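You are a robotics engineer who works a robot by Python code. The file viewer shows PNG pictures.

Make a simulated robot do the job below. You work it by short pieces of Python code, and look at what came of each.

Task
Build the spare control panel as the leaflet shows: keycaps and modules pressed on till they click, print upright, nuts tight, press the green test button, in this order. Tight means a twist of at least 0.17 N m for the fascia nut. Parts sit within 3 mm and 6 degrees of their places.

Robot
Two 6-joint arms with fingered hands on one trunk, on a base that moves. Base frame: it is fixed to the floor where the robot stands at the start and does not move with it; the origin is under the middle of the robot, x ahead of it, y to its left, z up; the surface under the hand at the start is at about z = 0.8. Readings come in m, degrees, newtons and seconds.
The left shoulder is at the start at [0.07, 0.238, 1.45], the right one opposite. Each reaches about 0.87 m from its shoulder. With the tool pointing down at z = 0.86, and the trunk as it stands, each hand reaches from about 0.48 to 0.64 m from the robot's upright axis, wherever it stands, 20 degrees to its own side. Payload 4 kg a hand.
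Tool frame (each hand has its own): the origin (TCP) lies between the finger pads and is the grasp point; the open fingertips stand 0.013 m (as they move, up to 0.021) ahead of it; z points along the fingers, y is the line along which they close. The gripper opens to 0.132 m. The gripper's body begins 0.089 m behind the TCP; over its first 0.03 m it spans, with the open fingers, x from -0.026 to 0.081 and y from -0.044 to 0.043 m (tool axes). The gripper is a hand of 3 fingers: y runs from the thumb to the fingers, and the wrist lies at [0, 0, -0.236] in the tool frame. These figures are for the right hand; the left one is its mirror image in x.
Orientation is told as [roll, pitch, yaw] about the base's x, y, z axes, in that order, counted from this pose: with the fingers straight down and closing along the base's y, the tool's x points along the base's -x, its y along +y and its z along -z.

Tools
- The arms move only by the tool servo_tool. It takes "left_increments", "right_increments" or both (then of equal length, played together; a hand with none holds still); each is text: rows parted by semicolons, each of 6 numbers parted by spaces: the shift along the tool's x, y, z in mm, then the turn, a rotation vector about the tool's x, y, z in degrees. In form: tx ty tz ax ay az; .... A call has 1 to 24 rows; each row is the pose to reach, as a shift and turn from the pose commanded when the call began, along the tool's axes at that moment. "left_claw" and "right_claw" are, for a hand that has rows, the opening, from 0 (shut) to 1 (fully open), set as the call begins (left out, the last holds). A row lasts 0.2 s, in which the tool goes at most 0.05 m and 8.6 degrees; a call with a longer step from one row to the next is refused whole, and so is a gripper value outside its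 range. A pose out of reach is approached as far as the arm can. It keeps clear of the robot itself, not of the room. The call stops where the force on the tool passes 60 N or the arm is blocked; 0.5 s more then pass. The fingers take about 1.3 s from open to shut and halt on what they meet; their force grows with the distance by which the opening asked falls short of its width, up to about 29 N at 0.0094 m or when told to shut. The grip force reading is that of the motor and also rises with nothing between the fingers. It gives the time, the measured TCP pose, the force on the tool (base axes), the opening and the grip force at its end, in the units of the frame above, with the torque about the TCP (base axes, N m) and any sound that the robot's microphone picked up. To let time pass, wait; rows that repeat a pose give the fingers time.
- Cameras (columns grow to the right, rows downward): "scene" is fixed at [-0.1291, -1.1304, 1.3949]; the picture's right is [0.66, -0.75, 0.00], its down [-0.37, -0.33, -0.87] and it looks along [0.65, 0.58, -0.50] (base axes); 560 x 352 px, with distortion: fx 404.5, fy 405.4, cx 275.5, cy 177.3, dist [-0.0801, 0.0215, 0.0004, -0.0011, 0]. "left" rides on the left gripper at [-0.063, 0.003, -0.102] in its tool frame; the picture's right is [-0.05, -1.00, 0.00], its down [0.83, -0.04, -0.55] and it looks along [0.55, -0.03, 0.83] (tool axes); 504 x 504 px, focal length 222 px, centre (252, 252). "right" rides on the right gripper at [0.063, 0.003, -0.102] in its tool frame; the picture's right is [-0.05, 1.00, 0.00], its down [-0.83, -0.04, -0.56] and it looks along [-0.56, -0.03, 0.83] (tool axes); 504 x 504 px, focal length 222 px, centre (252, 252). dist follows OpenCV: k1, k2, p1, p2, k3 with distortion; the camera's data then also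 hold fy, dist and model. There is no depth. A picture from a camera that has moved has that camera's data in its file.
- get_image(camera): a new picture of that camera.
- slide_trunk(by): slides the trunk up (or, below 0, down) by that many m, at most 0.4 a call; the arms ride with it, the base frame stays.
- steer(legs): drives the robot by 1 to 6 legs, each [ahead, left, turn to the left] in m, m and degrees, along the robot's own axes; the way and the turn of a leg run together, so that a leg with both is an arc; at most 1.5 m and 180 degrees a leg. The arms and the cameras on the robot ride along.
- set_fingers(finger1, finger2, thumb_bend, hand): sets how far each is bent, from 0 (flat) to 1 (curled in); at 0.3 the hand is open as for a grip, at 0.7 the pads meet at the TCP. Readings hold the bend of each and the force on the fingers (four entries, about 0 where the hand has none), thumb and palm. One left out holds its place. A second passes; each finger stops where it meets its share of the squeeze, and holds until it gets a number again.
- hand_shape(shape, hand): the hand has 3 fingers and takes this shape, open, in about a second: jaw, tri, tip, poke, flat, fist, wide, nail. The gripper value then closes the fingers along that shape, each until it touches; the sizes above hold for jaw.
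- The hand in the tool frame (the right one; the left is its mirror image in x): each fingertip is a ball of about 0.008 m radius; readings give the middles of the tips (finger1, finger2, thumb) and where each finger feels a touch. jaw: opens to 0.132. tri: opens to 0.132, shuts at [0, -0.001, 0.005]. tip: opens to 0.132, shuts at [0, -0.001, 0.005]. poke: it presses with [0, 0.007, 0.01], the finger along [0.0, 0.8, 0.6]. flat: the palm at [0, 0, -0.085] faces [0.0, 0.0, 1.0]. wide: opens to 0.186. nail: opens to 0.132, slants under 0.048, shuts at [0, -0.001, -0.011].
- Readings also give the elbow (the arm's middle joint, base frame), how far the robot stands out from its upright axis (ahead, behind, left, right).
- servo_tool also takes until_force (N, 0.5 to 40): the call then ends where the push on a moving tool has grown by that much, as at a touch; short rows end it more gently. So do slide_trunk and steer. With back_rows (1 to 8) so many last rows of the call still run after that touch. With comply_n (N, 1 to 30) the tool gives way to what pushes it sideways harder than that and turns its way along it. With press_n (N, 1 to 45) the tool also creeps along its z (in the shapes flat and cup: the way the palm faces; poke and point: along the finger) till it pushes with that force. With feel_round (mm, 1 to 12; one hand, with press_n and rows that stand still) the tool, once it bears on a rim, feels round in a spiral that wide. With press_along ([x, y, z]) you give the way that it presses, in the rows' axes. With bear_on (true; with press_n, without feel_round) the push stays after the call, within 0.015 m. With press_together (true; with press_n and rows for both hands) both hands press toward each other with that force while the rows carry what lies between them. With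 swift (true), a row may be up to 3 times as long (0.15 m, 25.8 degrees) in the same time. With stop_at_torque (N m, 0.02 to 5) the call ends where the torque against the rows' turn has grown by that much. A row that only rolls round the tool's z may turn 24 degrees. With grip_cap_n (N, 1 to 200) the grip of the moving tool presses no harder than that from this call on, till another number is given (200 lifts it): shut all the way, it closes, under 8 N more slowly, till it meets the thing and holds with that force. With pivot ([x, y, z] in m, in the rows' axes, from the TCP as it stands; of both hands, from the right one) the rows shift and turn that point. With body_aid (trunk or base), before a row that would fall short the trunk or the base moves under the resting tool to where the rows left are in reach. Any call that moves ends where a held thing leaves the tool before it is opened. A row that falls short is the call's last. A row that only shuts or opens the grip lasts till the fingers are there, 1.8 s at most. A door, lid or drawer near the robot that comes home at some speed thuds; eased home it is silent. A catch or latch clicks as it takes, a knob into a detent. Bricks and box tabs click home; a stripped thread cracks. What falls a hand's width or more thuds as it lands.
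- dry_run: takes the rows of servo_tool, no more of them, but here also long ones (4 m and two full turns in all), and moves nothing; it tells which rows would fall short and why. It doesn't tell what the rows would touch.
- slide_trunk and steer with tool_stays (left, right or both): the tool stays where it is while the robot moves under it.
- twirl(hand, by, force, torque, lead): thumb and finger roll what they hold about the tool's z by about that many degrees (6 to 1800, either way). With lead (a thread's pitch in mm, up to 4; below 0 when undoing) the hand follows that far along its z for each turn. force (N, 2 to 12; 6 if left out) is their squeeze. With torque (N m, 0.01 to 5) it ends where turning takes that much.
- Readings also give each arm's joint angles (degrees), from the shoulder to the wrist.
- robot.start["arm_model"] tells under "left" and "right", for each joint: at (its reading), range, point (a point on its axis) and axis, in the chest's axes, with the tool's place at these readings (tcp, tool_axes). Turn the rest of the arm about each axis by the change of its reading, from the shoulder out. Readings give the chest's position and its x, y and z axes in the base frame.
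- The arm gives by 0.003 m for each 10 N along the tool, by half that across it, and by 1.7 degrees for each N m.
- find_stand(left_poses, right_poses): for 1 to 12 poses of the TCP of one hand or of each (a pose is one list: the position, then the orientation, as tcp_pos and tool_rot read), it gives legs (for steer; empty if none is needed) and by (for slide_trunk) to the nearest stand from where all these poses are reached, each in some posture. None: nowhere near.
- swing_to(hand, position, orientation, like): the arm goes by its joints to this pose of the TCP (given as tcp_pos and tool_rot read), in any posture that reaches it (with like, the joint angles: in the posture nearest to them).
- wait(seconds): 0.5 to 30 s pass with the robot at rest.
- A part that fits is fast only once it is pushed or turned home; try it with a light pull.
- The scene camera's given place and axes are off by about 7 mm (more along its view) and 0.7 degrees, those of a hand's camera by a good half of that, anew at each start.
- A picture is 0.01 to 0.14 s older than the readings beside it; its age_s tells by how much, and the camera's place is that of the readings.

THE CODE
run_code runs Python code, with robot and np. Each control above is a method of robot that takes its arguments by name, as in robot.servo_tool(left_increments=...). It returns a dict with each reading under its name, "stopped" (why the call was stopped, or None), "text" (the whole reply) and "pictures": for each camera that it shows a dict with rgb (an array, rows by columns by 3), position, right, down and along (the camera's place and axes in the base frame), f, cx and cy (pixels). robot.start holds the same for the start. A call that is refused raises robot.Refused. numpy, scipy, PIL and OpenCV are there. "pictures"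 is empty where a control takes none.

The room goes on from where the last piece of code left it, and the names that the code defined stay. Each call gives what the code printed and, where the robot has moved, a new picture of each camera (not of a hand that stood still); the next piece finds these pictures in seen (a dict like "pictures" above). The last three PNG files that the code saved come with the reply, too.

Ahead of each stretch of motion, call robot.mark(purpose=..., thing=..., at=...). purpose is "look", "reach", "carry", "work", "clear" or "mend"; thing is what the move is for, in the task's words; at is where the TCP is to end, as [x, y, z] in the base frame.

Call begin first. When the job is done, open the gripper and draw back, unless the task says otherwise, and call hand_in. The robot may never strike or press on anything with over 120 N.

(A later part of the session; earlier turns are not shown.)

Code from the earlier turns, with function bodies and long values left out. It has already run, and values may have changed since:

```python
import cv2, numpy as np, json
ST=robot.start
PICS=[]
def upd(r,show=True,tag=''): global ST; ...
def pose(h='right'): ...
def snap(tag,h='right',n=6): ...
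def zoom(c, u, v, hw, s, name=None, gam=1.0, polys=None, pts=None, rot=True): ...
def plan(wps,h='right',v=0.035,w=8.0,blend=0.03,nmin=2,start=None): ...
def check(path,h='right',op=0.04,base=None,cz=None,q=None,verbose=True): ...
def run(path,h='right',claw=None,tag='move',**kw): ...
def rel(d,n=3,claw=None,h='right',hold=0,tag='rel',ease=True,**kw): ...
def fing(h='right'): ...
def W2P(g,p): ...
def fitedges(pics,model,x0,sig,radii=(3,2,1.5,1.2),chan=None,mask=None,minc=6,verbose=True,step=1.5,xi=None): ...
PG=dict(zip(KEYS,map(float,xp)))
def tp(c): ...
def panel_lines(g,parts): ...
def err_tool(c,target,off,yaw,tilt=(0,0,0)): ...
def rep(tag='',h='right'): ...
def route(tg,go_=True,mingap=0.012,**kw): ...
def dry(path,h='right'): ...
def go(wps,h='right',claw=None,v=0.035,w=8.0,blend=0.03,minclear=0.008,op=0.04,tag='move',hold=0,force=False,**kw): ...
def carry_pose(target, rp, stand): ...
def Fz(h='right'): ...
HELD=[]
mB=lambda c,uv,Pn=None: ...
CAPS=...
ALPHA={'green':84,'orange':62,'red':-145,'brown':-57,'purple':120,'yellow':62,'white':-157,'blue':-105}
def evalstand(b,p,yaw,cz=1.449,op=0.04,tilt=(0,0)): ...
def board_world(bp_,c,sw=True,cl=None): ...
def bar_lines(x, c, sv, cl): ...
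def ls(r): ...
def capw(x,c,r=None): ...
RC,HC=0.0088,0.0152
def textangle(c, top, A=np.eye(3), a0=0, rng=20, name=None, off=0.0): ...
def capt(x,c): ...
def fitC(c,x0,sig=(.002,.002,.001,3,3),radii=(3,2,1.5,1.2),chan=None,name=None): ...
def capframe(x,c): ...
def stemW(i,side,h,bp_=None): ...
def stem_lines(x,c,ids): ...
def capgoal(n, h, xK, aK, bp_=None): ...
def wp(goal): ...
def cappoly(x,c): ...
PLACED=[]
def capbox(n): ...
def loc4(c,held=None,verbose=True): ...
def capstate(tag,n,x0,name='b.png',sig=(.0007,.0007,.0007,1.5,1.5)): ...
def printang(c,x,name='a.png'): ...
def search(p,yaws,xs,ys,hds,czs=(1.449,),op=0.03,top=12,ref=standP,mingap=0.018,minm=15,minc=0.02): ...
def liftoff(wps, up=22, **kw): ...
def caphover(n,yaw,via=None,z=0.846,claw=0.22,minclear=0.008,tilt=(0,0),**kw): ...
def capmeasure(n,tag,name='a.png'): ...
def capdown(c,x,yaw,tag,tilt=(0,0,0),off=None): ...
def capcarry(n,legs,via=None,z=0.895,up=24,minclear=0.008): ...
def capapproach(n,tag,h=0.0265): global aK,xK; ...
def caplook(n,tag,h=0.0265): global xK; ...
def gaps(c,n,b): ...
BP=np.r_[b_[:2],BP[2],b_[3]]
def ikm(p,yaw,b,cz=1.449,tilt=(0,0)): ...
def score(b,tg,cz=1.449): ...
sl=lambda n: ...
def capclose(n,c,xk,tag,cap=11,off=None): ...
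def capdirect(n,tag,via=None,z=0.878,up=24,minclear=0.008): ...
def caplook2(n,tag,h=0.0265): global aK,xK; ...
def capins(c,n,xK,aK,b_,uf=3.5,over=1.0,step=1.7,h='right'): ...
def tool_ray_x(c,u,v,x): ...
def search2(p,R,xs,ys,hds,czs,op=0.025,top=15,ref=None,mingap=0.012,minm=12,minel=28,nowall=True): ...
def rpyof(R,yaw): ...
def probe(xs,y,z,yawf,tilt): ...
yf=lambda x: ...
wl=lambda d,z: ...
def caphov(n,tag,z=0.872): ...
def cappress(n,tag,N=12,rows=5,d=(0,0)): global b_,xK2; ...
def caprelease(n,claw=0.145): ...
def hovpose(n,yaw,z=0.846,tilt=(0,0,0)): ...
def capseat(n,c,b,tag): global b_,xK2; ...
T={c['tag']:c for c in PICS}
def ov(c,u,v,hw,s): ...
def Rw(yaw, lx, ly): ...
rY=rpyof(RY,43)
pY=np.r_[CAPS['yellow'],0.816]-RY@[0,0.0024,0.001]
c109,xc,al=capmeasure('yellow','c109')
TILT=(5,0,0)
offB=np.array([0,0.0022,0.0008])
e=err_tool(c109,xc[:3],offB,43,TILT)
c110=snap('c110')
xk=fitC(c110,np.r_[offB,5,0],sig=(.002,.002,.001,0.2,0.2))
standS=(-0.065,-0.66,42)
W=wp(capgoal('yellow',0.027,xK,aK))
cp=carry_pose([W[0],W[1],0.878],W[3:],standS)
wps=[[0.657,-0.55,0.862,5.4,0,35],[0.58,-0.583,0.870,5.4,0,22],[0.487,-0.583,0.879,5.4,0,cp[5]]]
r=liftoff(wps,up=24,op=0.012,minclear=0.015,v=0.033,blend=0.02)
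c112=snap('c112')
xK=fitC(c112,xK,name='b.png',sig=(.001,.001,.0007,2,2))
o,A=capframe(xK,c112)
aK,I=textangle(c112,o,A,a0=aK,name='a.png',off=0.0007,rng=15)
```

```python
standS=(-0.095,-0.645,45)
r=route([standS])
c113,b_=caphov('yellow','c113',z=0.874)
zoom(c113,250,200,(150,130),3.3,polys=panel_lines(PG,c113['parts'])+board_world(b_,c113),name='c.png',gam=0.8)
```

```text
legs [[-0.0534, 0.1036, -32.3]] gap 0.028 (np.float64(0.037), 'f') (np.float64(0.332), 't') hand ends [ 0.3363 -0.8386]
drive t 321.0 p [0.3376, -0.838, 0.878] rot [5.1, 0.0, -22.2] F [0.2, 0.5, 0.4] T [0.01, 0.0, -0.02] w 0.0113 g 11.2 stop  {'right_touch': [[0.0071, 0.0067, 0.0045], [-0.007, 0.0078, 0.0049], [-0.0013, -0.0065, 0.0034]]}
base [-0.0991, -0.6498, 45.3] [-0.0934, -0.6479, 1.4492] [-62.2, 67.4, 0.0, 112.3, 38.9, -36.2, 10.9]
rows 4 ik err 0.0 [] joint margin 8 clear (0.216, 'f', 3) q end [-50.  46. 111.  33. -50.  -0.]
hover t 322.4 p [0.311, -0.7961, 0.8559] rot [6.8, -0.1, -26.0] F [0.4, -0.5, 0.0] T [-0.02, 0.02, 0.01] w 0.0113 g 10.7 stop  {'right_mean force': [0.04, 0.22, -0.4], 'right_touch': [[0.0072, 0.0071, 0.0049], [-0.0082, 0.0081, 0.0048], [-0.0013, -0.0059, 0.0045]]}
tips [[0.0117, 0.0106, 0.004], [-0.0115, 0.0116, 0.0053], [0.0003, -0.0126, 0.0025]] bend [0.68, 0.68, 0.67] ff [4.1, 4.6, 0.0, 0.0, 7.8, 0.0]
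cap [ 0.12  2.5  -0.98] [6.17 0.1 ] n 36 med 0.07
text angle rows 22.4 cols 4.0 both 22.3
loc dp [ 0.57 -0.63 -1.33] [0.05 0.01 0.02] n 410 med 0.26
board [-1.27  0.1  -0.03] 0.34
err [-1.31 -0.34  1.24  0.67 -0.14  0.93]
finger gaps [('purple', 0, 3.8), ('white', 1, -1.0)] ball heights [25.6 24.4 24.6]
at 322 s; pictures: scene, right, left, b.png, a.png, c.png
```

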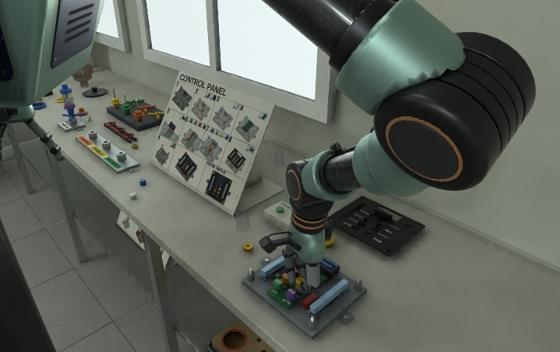

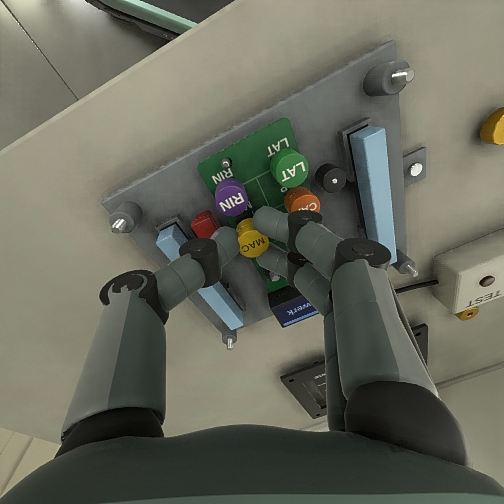

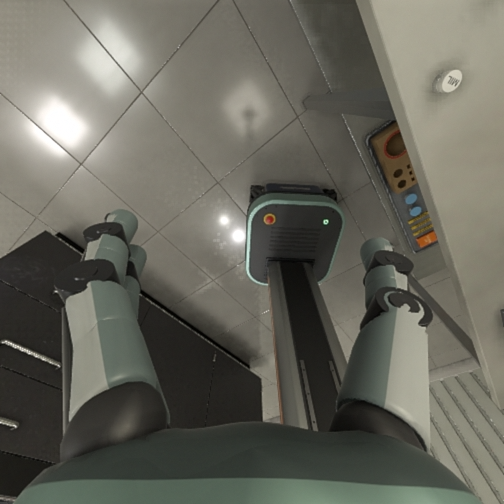

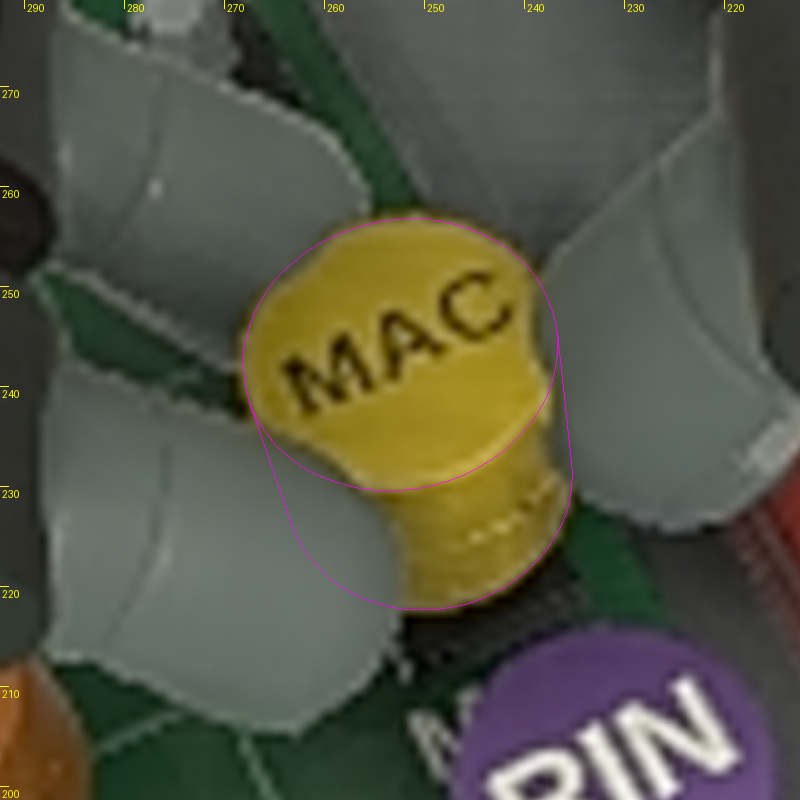

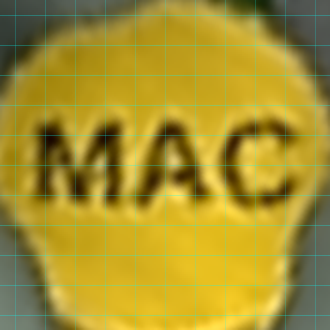

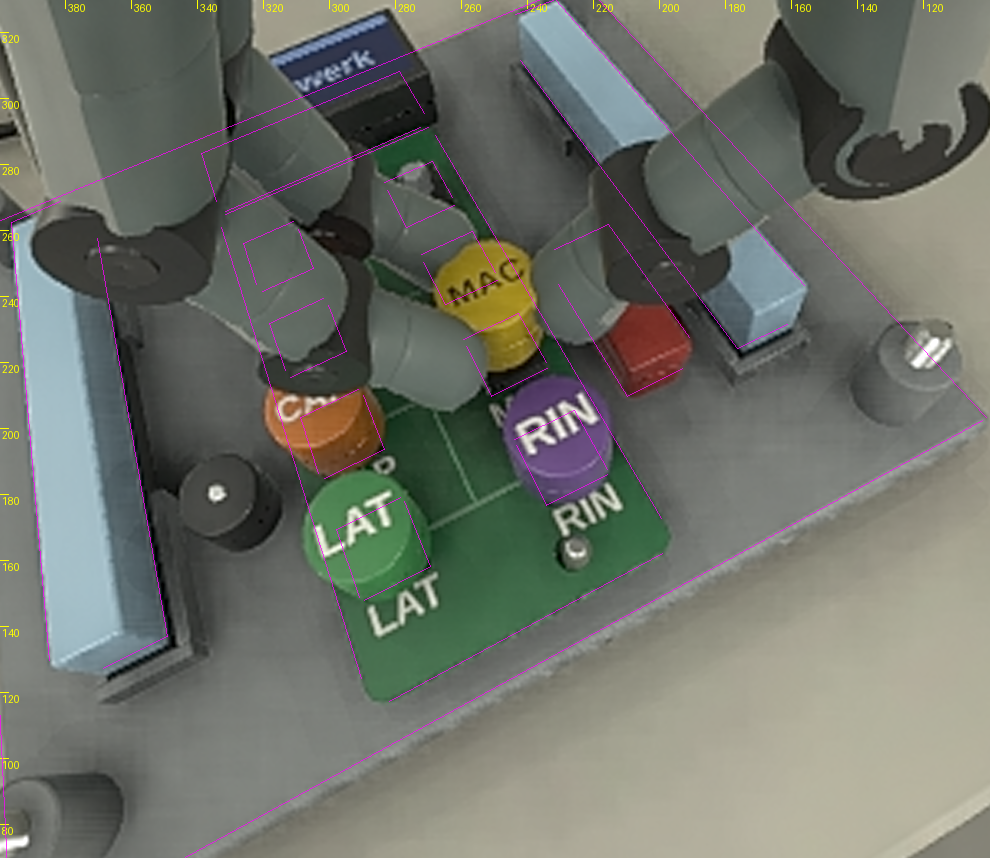

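```python
aK=21.5
r=capins(c113,'yellow',xK,aK,b_)
c114,xK2,b_=capstate('c114','yellow',xK);a=printang(c114,xK2);fing();print(ST.get('right_touch'))
```

```text
height 13.0 first [-1.35 -0.25  0.55  0.67 -0.04  0.09]
insert t 325.0 p [0.3132, -0.7967, 0.8428] rot [6.1, -0.3, -26.1] F [-0.1, 0.4, 0.6] T [-0.02, 0.01, -0.03] w 0.0114 g 11.0 stop stopped in row 9 (right hand): the force on the tool changed by as much as  {'right_touch': [[0.0074, 0.0074, 0.0046], [-0.0073, 0.0075, 0.0038], [0.0005, -0.0056, 0.0036]]}
cap [ 0.29  2.62 -1.59] [6.52 0.46] n 34 med 0.08
loc dp [ 0.81 -0.65  0.05] [ 0.19 -0.1  -0.03] n 457 med 0.18
board [-0.03  0.16 -0.16] 0.17
top-stem [-0.05  0.26 31.87] foot-stem [-0.11  0.22 16.67] tilt [0.2 0.1] tool axes [0.09 2.  ]
text angle rows 1.2 cols -20.9 both 1.2
tips [[0.0117, 0.0106, 0.004], [-0.0115, 0.0116, 0.0053], [-0.0002, -0.0118, 0.004]] bend [0.69, 0.68, 0.67] ff [4.7, 5.1, 0.1, 0.1, 8.2, 0.1]
[[0.0074, 0.0074, 0.0046], [-0.0073, 0.0075, 0.0038], [0.0005, -0.0056, 0.0036]]
at 325 s; pictures: scene, right, b.png, a.png
```

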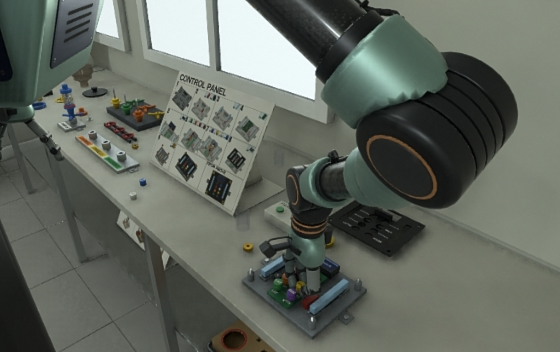

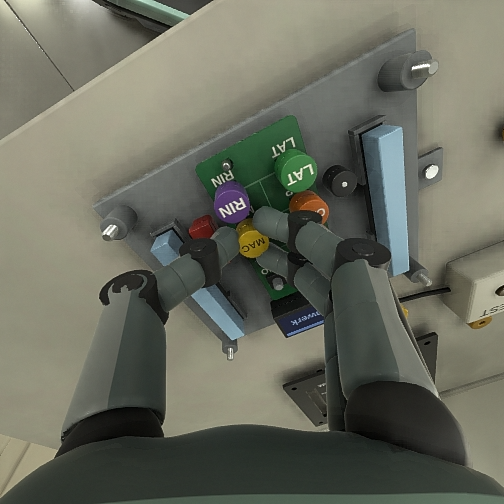

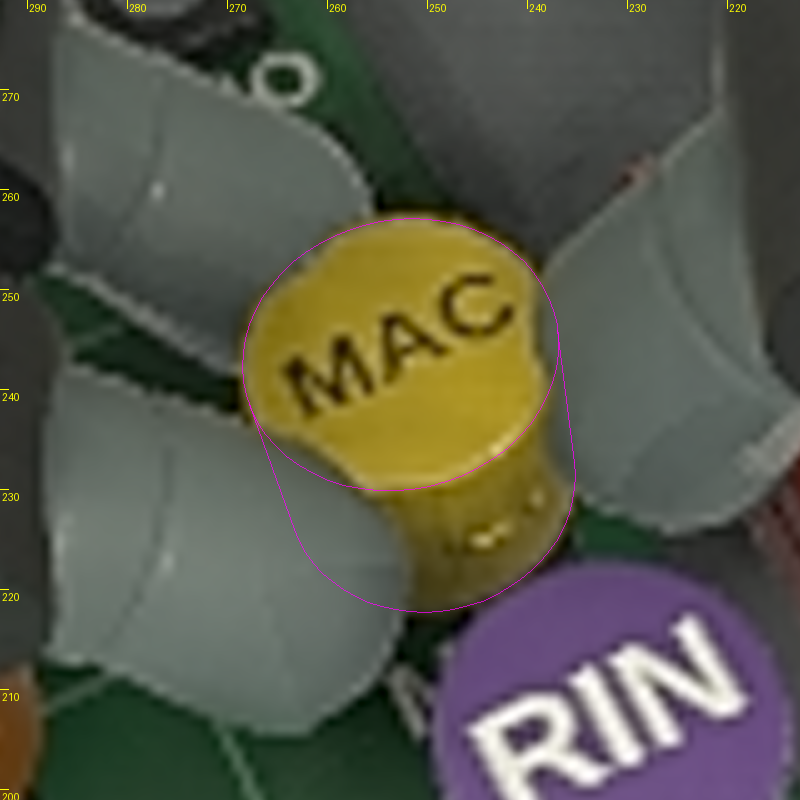

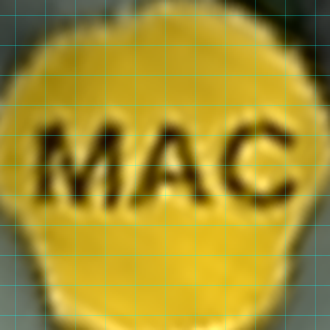

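```python
hd,a=cappress('yellow','c115',N=12,d=(-0.15,-0.4));print(hd)
p_,R_=tp(c_:=PICS[-1]);print('tips',(W2P(PG,p_+c_['tips']@R_.T)*1000).round(1))
```

```text
press t 326.2 p [0.3133, -0.7972, 0.8416] rot [6.2, -0.4, -26.2] F [0.9, -1.8, 11.1] T [0.02, -0.01, 0.0] w 0.0109 g 10.6 stop  {'right_mean force': [-0.34, -1.44, 8.83], 'right_touch': [[0.0068, 0.0071, 0.0048], [-0.0065, 0.0078, 0.004], [0.0001, -0.0058, 0.003]], 'heard': 'snap'}
tips [[0.0126, 0.0113, 0.0052], [-0.0122, 0.0127, 0.0038], [-0.0002, -0.0118, 0.004]] bend [0.68, 0.68, 0.67] ff [5.5, 7.2, 0.0, 0.0, 11.5, 0.0]
cap [-0.33  2.82 -2.26] [ 6.93 -0.54] n 48 med 0.1
loc dp [ 0.32 -0.3  -1.43] [ 0.13 -0.01  0.05] n 467 med 0.18
board [ 0.    0.16 -0.24] 0.21
top-stem [ 0.16 -0.02 29.87] foot-stem [ 0.32 -0.26 14.68] tilt [-0.6  0.9] tool axes [-0.48  1.49]
text angle rows 1.4 cols 4.2 both 1.7
snap
tips [[-37.6  -4.   23.3]
 [-14.1 -12.1  25. ]
 [-34.3 -30.2  22. ]]
at 326 s; pictures: scene, b.png, a.png
```

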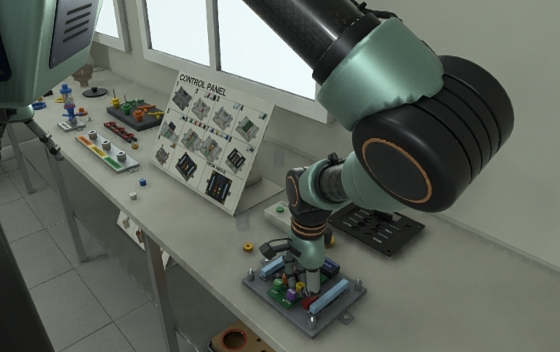

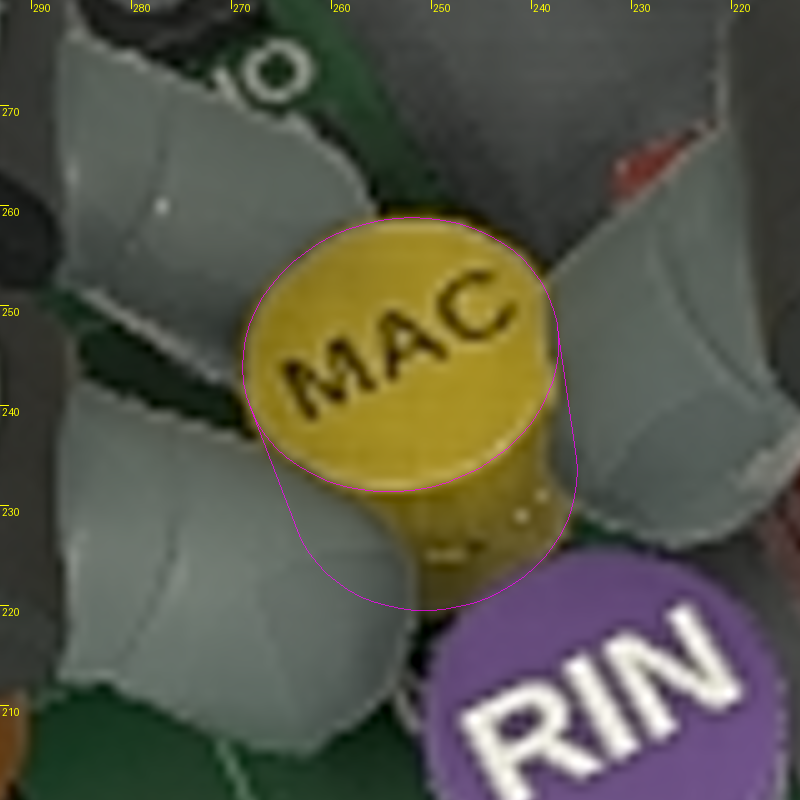

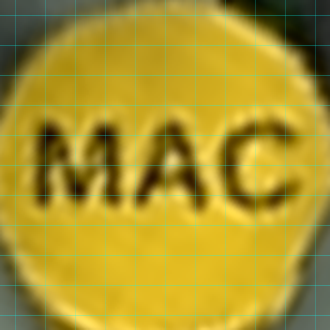

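```python
def unload(N=1.5,rows=3):
    p0,R0=pose();r=robot.servo_tool(right_increments=';'.join(['0 0 0 0 0 0']*rows),press_n=N,press_along=[round(float(z),4) for z in R0.T@[0,0,-1.]]);upd(r,False);rep('unload','right');return r
def liftoff(wps,ups=(7,15,22),up=None,**kw):
    p0,R0=pose();r0=np.array(ST['right_tool_rot'],float);r0[2]+=360*np.round((wps[0][5]-r0[2])/360)
    if up is not None: ups=[up*t for t in (0.3,0.7,1.0)]
    first=np.array([np.r_[p0+[0,0,t/1000],r0] for t in ups])
    path=np.vstack([first,plan(wps,'right',kw.pop('v',0.035),8.0,kw.pop('blend',0.015),start=first[-1])]);op=kw.pop('op',0.03);hold=kw.pop('hold',0)
    e,c,_=check(path,'right',op)
    if e>8 or c<kw.pop('minclear',0.008) or not dry(path,'right'): raise RuntimeError('path check failed')
    if hold: path=np.vstack([path]+[path[-1:]]*hold)
    return run(path,'right',kw.pop('claw',None),kw.pop('tag','lift'),**kw)
p0,_=pose();robot.mark(purpose='clear',thing='yellow keycap',at=[float(p0[0]),float(p0[1]),0.885])
r=unload()
if Fz()<4 and not r.get('heard'):
    HELD[:]=[];PLACED.append('yellow')
    p0,_=pose();r=liftoff([[p0[0]+0.012,p0[1]+0.05,0.885,0,0,-14]],ups=(1.5,4.5,10,17,24),claw=0.135)
    c116=snap('c116');b_=loc4(c116)
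ALPHA['white']=-157
for c in (T['c59'],T['c60']):
    x=fitedges([c],capw,[*CAPS['white'],0.816,RC],[.003,.003,.0003,.0001],radii=(4,3,2,1.5,1.2),mask=mB);a,I=textangle(c,x[:3],a0=-157,off=0.0007)
    x=fitedges([c],capw,[0.354,-0.179,0.816,RC],[.003,.003,.0003,.0001],radii=(5,4,3,2,1.5,1.2),mask=mB);a,I=textangle(c,x[:3],a0=-105,off=0.0007)
```

```text
unload t 326.9 p [0.3135, -0.7977, 0.8419] rot [6.1, -0.3, -26.1] F [-0.4, -0.6, 3.7] T [-0.01, -0.01, -0.01] w 0.0104 g 10.4 stop  {'right_mean force': [-0.33, -0.54, 5.73], 'right_touch': [[0.0066, 0.0072, 0.005], [-0.0071, 0.008, 0.0049], [0.0, -0.0063, 0.0042]]}
fit [ 0.2941 -0.2291  0.8159  0.0088] sd [0.0001 0.0001 0.0003 0.    ] n 48 med 0.16 inl 0.75
text angle rows -148.2 cols -147.7 both -148.1
fit [ 0.3577 -0.1775  0.8158  0.0088] sd [0.0001 0.0001 0.0002 0.0001] n 44 med 0.65 inl 0.55
text angle rows -109.0 cols -108.4 both -108.9
fit [ 0.2942 -0.2292  0.816   0.0089] sd [0.     0.0001 0.0003 0.    ] n 49 med 0.18 inl 0.84
text angle rows -147.8 cols -147.9 both -147.9
fit [ 0.3538 -0.1831  0.8161  0.0088] sd [0.0001 0.0001 0.0002 0.0001] n 36 med 0.09 inl 0.97
text angle rows -108.3 cols -108.0 both -108.3
at 327 s; pictures: scene
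```

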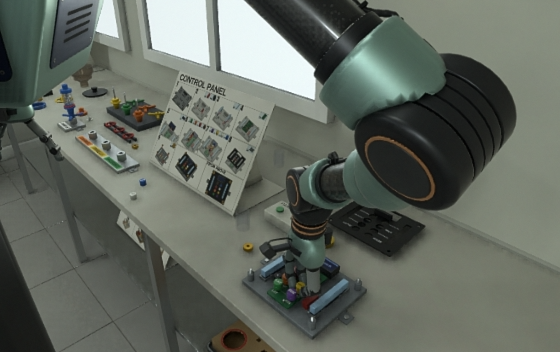

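```python
ALPHA['white']=-148;ALPHA['blue']=-108.5;CAPS['white']=(0.2942,-0.2292);CAPS['blue']=(0.3538,-0.1831)
standW=(-0.06,-0.615,66)
print(evalstand(standW,[*CAPS['white'],0.818],52,op=0.02))
cp=carry_pose([0.275,-0.40,0.885],[0,0,15],standW);print(np.round(cp,3))
HELD[:]=[];PLACED.append('yellow')
r=liftoff([cp],ups=(2.2,5.5,11,18,25),claw=0.14)
c116=snap('c116')
route([standW],go_=False)
```

```text
(np.float64(0.0), 15, (np.float64(0.111), 't'), np.float64(0.076), [19, -8, 57, -8, -76, -72])
[ 0.29  -0.566  0.885  0.     0.    -5.6  ]
rows 13 ik err 0.0 [] joint margin 14 clear (0.08, 'f', 11) q end [-15.  -4. 108.  -4. -93. -40.]
lift t 330.6 p [0.293, -0.5688, 0.8827] rot [-0.1, 0.0, -5.8] F [-0.1, -0.7, -0.1] T [-0.02, -0.01, -0.02] w 0.0167 g 0.1 stop  
legs [[0.0497, -0.0126, 20.6]] gap 0.069 (np.float64(0.083), 'f') (np.float64(0.338), 't') hand ends [ 0.2781 -0.4025]
at 331 s; pictures: scene, right
```

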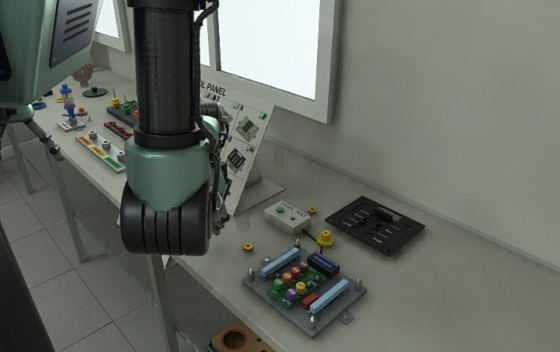

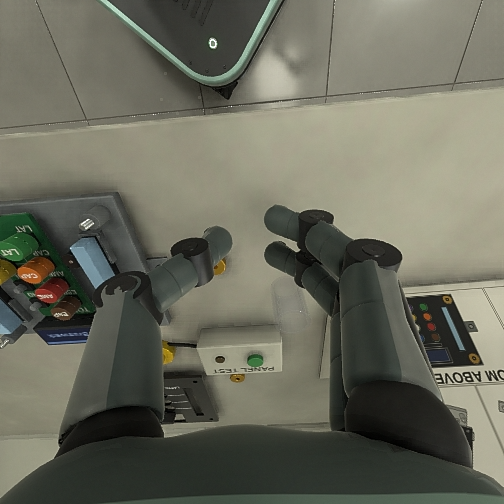

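```python
robot.mark(purpose='reach',thing='white keycap',at=[0.295,-0.231,0.818])
r=route([standW])
H=hovpose('white',52)
r=go([[0.292,-0.26,0.872,0,0,45],H],claw=0.18,op=0.025,hold=1,tag='hover',blend=0.02)
c117,xc,al=capmeasure('white','c117');fing()
```

```text
legs [[0.0497, -0.0126, 20.6]] gap 0.069 (np.float64(0.083), 'f') (np.float64(0.338), 't') hand ends [ 0.2781 -0.4025]
drive t 332.3 p [0.2776, -0.4042, 0.8831] rot [0.0, 0.0, 14.6] F [-0.1, 0.2, 0.1] T [-0.01, 0.02, -0.02] w 0.0167 g 0.0 stop  
base [-0.0571, -0.6143, 65.9] [-0.0589, -0.613, 1.4486] [-15.9, -3.9, 0.0, 108.7, -3.8, -92.8, -40.0]
rows 7 ik err 0.0 [] joint margin 14 clear (0.114, 't', 6) q end [ 17.  -9.  65.  -8. -82. -72.]
hover t 334.2 p [0.2931, -0.2301, 0.8457] rot [0.1, 0.2, 51.8] F [-1.2, -0.5, 0.1] T [0.02, 0.01, 0.01] w 0.0223 g 0.0 stop  
fit [ 0.294  -0.2283  0.8162  0.0089] sd [0.0001 0.0001 0.0003 0.0001] n 55 med 0.11 inl 0.93
text angle rows -149.9 cols -148.0 both -149.0
tips [[0.0124, 0.0203, 0.006], [-0.0122, 0.0195, 0.0039], [0.0, -0.021, 0.0039]] bend [0.62, 0.63, 0.63] ff [0.0, 0.0, 0.0, 0.0, 0.0, 0.0]
at 334 s; pictures: scene, right, left, a.png
```

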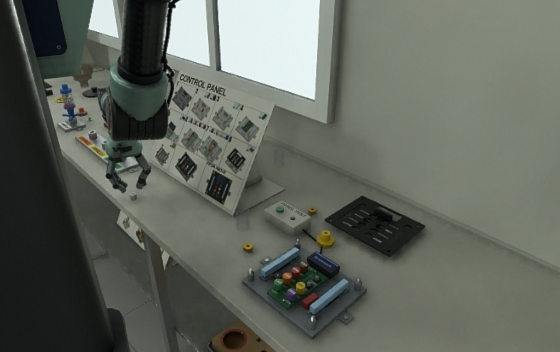

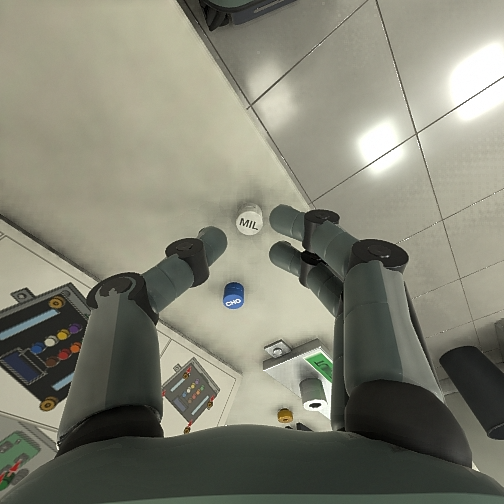

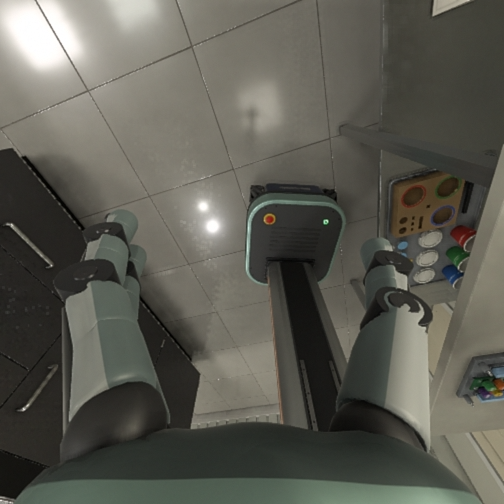

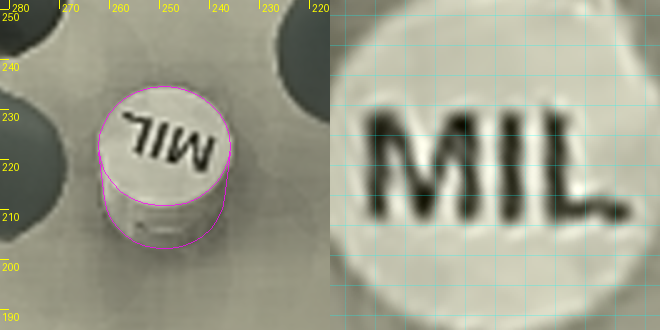

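```python
ALPHA['white']=-148.3+360
c118,xk=capdown(c117,xc,51,'c118')
c119,xK,aK=capclose('white',c118,xk,'c119');print('place yaw',PG['yaw']+BP[3]-aK)
```

```text
down [-2.05 -1.85 28.24  0.1  -0.2   0.8 ]
down t 335.8 p [0.2965, -0.2297, 0.8159] rot [0.0, -0.2, 51.4] F [-0.9, 0.1, -0.6] T [0.03, 0.0, 0.02] w 0.0223 g 0.2 stop  
cap [1.45 2.74 0.42] [-0.04  0.08] n 100 med 0.11
shift [ 1.45  0.   -0.88]
close t 337.1 p [0.2967, -0.2307, 0.8184] rot [0.0, -0.2, 51.4] F [-0.3, 0.3, 0.0] T [0.0, -0.02, 0.0] w 0.0101 g 11.1 stop  {'right_mean force': [-0.12, -0.07, 0.34], 'right_touch': [[0.0068, 0.0079, 0.0049], [-0.0067, 0.0075, 0.004], [0.0003, -0.0061, 0.0042]]}
tips [[0.0125, 0.0117, 0.0049], [-0.0119, 0.0135, 0.0046], [0.0002, -0.0118, 0.002]] bend [0.68, 0.67, 0.67] ff [4.3, 4.7, 0.0, 0.0, 8.9, 0.1]
cap [-0.4   2.92  0.55] [2.75 0.91] n 44 med 0.13
text angle rows 160.9 cols 162.0 both 161.3
place yaw -165.88365500152332
at 337 s; pictures: scene, right, b.png, a.png
```

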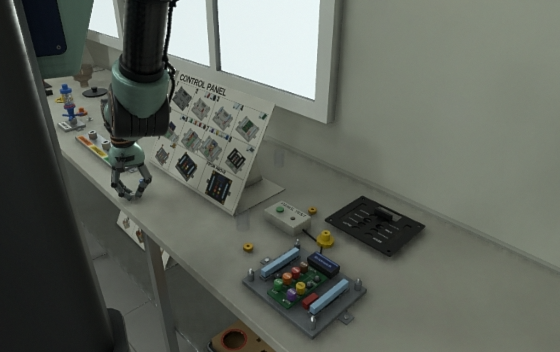

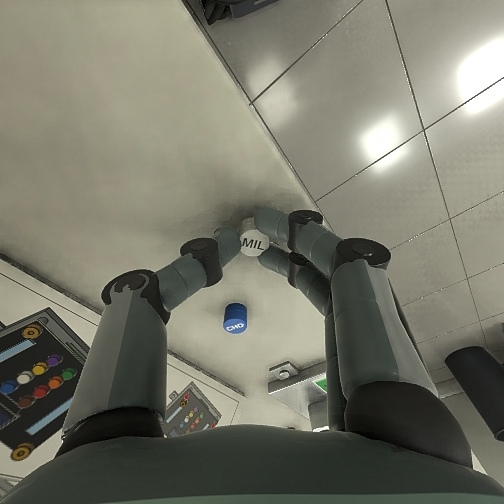

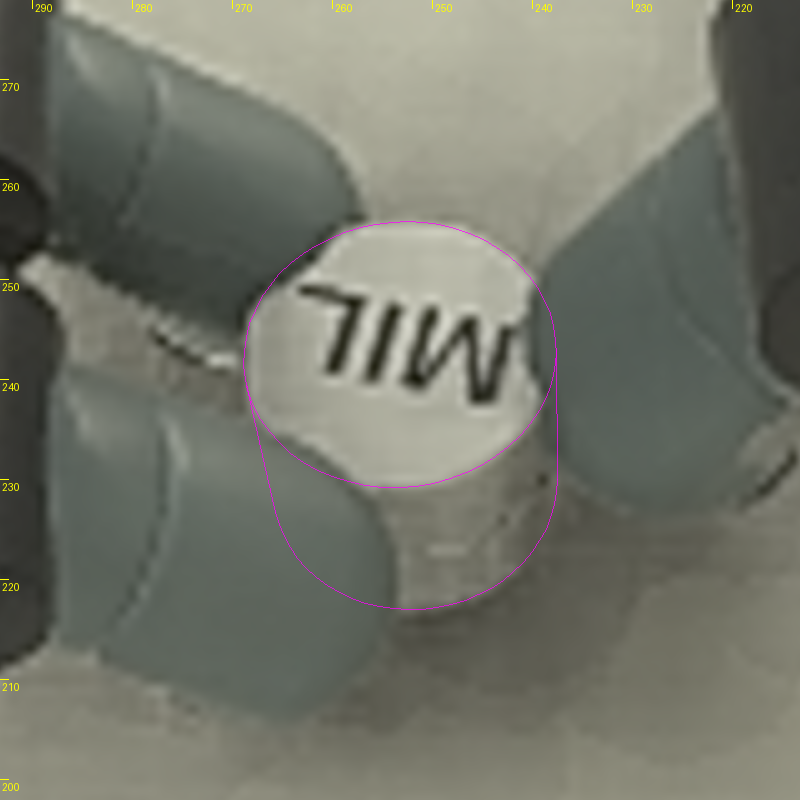

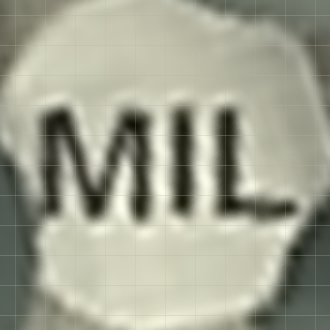

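```python
standT=(-0.068,-0.635,36)
W=wp(capgoal('white',0.027,xK,aK));robot.mark(purpose='carry',thing='white keycap',at=[float(W[0]),float(W[1]),0.8435])
cp=carry_pose([0.345,-0.66,0.885],[0,0,-92],standT);print(np.round(cp,3),W.round(3),evalstand(standT,[W[0],W[1],0.856],W[5],op=0.02))
r=liftoff([cp],up=24,op=0.012)
r=route([standT])
c120=snap('c120');xK=fitC(c120,xK,sig=(.001,.001,.0007,2,2))
c121,b_=caphov('white','c121',z=0.876)
zoom(c121,250,200,(150,130),3.3,polys=panel_lines(PG,c121['parts'])+board_world(b_,c121),name='c.png',gam=0.8)
```

```text
[  0.313  -0.43    0.885   0.      0.    -62.1  ] [   0.338   -0.794    0.855    2.75    -0.913 -165.906] (np.float64(0.0), 32, (np.float64(0.208), 't'), np.float64(0.041), [-34, 32, 110, 28, -74, 123])
rows 19 ik err 0.0 [] joint margin 14 clear (0.106, 'f', 18) q end [-17.   6. 110.   6. -93.  40.]
lift t 341.3 p [0.315, -0.4309, 0.8849] rot [0.0, -0.1, -62.1] F [0.1, -0.3, 0.5] T [0.02, 0.01, 0.0] w 0.0076 g 11.0 stop  {'right_touch': [[0.007, 0.0081, 0.005], [-0.0058, 0.0078, 0.0046], [-0.0005, -0.0059, 0.0047]]}
legs [[-0.0226, -0.0055, -29.9]] gap 0.04 (np.float64(0.02), 'f') (np.float64(0.252), 't') hand ends [ 0.3468 -0.6621]
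drive t 343.3 p [0.3454, -0.6605, 0.8851] rot [0.0, -0.2, -91.8] F [1.0, 0.2, 0.5] T [0.0, 0.01, 0.0] w 0.0075 g 11.5 stop  {'right_touch': [[0.0065, 0.0078, 0.0055], [-0.0079, 0.0078, 0.0046], [0.0002, -0.0067, 0.0043]]}
base [-0.0717, -0.6346, 36.4] [-0.066, -0.6323, 1.4487] [-17.6, 6.5, 0.0, 110.5, 6.1, -92.7, 40.1]
cap [-0.88  2.75  1.17] [2.05 2.85] n 43 med 0.09
rows 11 ik err 0.0 [] joint margin 23 clear (0.101, 'f', 0) q end [-31.  31. 108.  27. -79. 122.]
hover t 346.2 p [0.3404, -0.7949, 0.8559] rot [1.6, -2.7, -165.9] F [-1.0, -0.2, 0.3] T [-0.01, -0.01, 0.0] w 0.0075 g 10.8 stop  {'right_mean force': [0.24, -0.2, -0.45], 'right_touch': [[0.007, 0.0079, 0.0049], [-0.0079, 0.0073, 0.0046], [0.0005, -0.0061, 0.0032]]}
tips [[0.0124, 0.0109, 0.0056], [-0.0128, 0.0127, 0.0055], [0.0004, -0.0118, 0.0034]] bend [0.68, 0.67, 0.68] ff [5.2, 6.1, 0.0, 0.0, 9.4, 0.0]
cap [-0.77  2.74  1.14] [1.94 2.4 ] n 43 med 0.11
text angle rows 159.7 cols 163.2 both 161.0
loc dp [-0.6   0.14  0.51] [-0.16  0.05 -0.02] n 385 med 0.2
board [ 0.33 -0.27 -0.23] 0.18
err [-0.65 -0.27  0.87 -0.21  0.39 -0.28]
finger gaps [('red', 2, 5.3), ('yellow', 1, 3.8), ('blue', 0, -1.8)] ball heights [25.  26.2 26.9]
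at 346 s; pictures: scene, right, left, b.png, a.png, c.png
```

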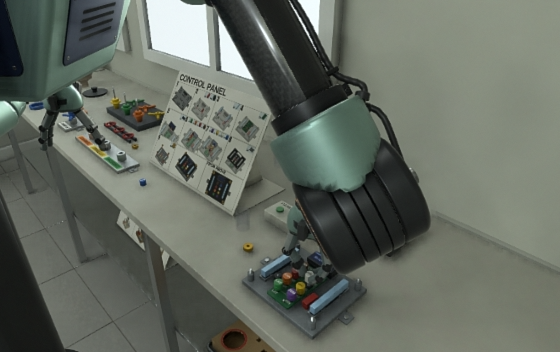

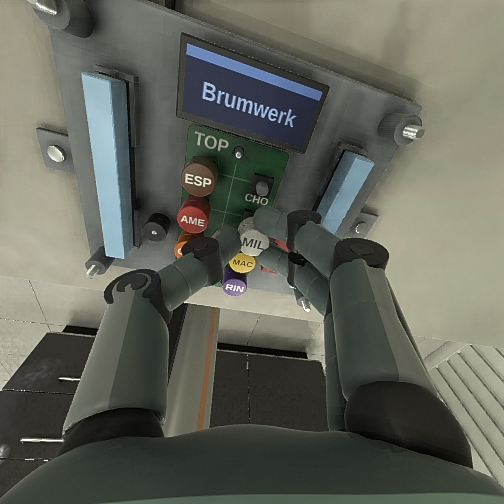

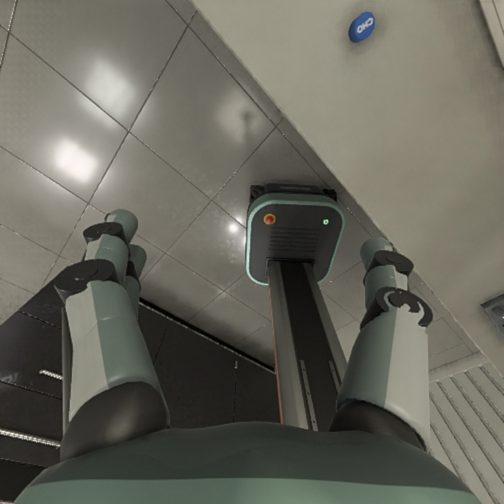

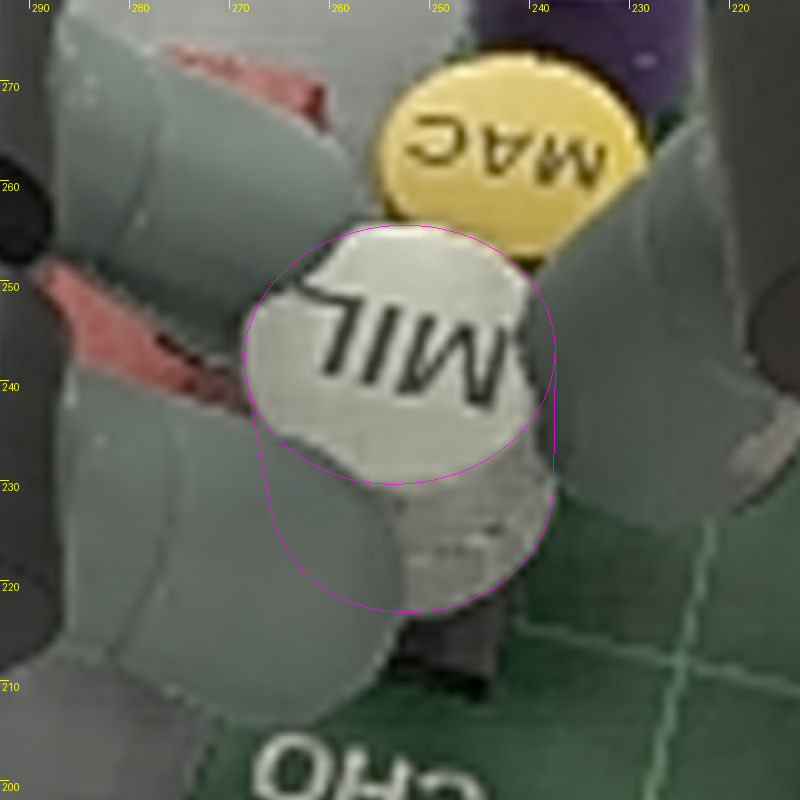

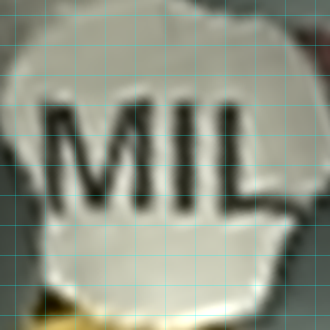

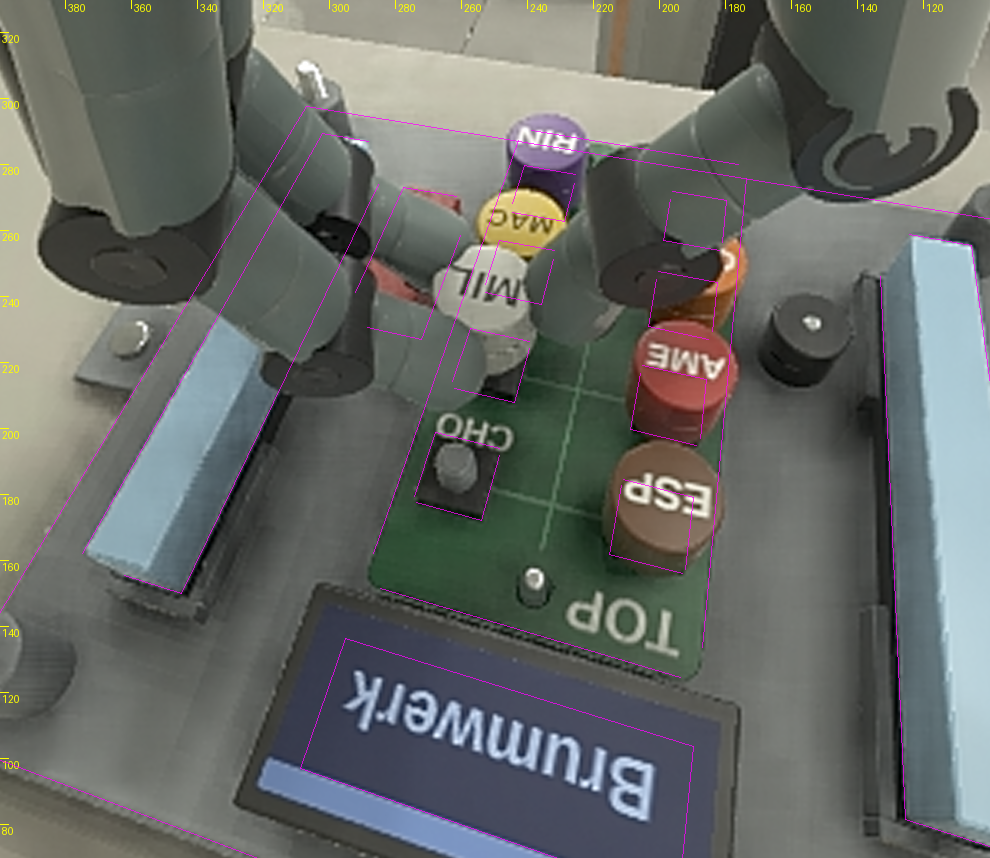

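```python
import inspect
r=capins(c121,'white',xK,aK,b_)
c122,xK2,b_=capstate('c122','white',xK)
print(printang(c122,xK2))
```

```text
height 12.5 first [-0.59 -0.31  2.06 -0.21  0.39 -0.28]
insert t 348.6 p [0.3401, -0.7941, 0.8435] rot [2.1, -2.8, -165.9] F [-0.4, -0.3, 1.9] T [0.01, 0.01, -0.01] w 0.0075 g 11.0 stop stopped in row 8 (right hand): the force on the tool changed by as much as  {'right_touch': [[0.0073, 0.0079, 0.0049], [-0.0082, 0.009, 0.0043], [-0.0003, -0.0061, 0.0042]]}
cap [-0.79  2.72  0.99] [1.66 2.91] n 44 med 0.08
loc dp [-0.89 -0.22  1.45] [0.01 0.01 0.08] n 374 med 0.16
board [ 0.66 -0.   -0.28] -0.06
top-stem [-0.17  0.19 31.25] foot-stem [-0.11  0.09 16.05] tilt [-0.2  0.4] tool axes [-0.86  0.46]
text angle rows -1.6 cols 1.9 both -0.4
-0.4493888703571329
at 349 s; pictures: scene, right, b.png, a.png
```

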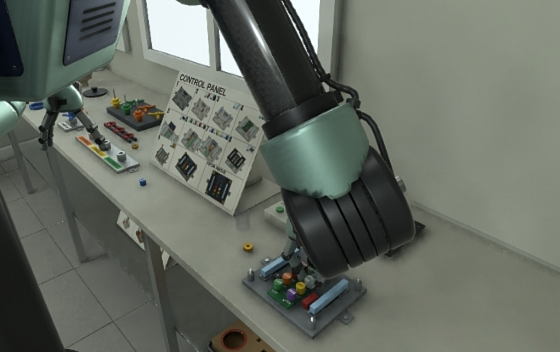

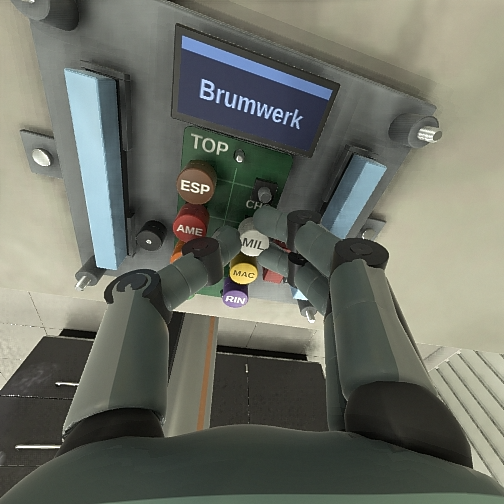

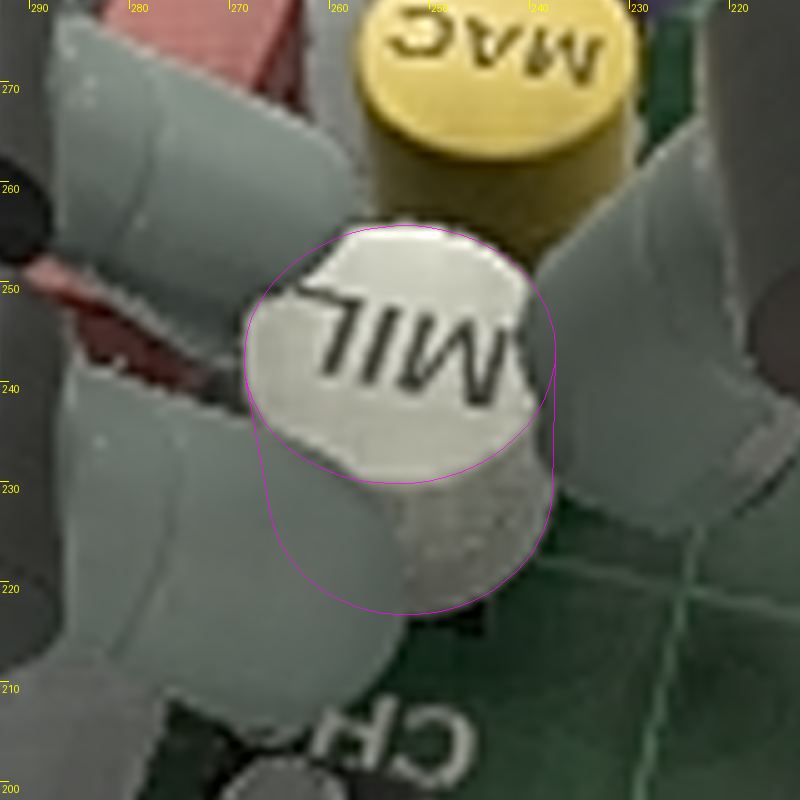

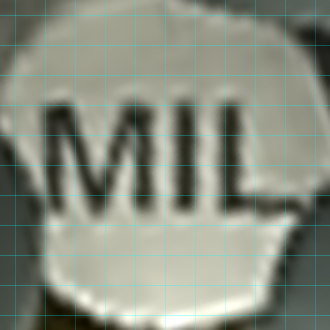

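```python
hd,a=cappress('white','c123',N=12);print(hd,a)
```

```text
press t 349.8 p [0.339, -0.7948, 0.8425] rot [2.2, -2.5, -165.7] F [-1.9, -1.7, 10.0] T [-0.01, -0.01, 0.0] w 0.0077 g 10.9 stop  {'right_mean force': [-1.18, -0.91, 8.06], 'right_touch': [[0.0067, 0.0078, 0.0052], [-0.0076, 0.0083, 0.0044], [-0.0002, -0.0065, 0.0036]], 'heard': 'snap'}
tips [[0.0124, 0.0109, 0.0056], [-0.0128, 0.0127, 0.0055], [0.0004, -0.0118, 0.0034]] bend [0.68, 0.68, 0.68] ff [6.1, 9.5, 0.1, 0.0, 11.3, 0.0]
cap [-1.23  2.63  0.19] [1.39 3.07] n 50 med 0.12
loc dp [0.26 0.5  0.01] [ 0.03  0.13 -0.06] n 368 med 0.19
board [ 0.56  0.06 -0.34] 0.05
top-stem [-0.47  0.09 29.62] foot-stem [-0.3  -0.06 14.42] tilt [-0.7  0.6] tool axes [-0.96  0.5 ]
text angle rows -1.5 cols 1.2 both -0.2
snap -0.19800674732396345
at 350 s; pictures: scene, b.png, a.png
```

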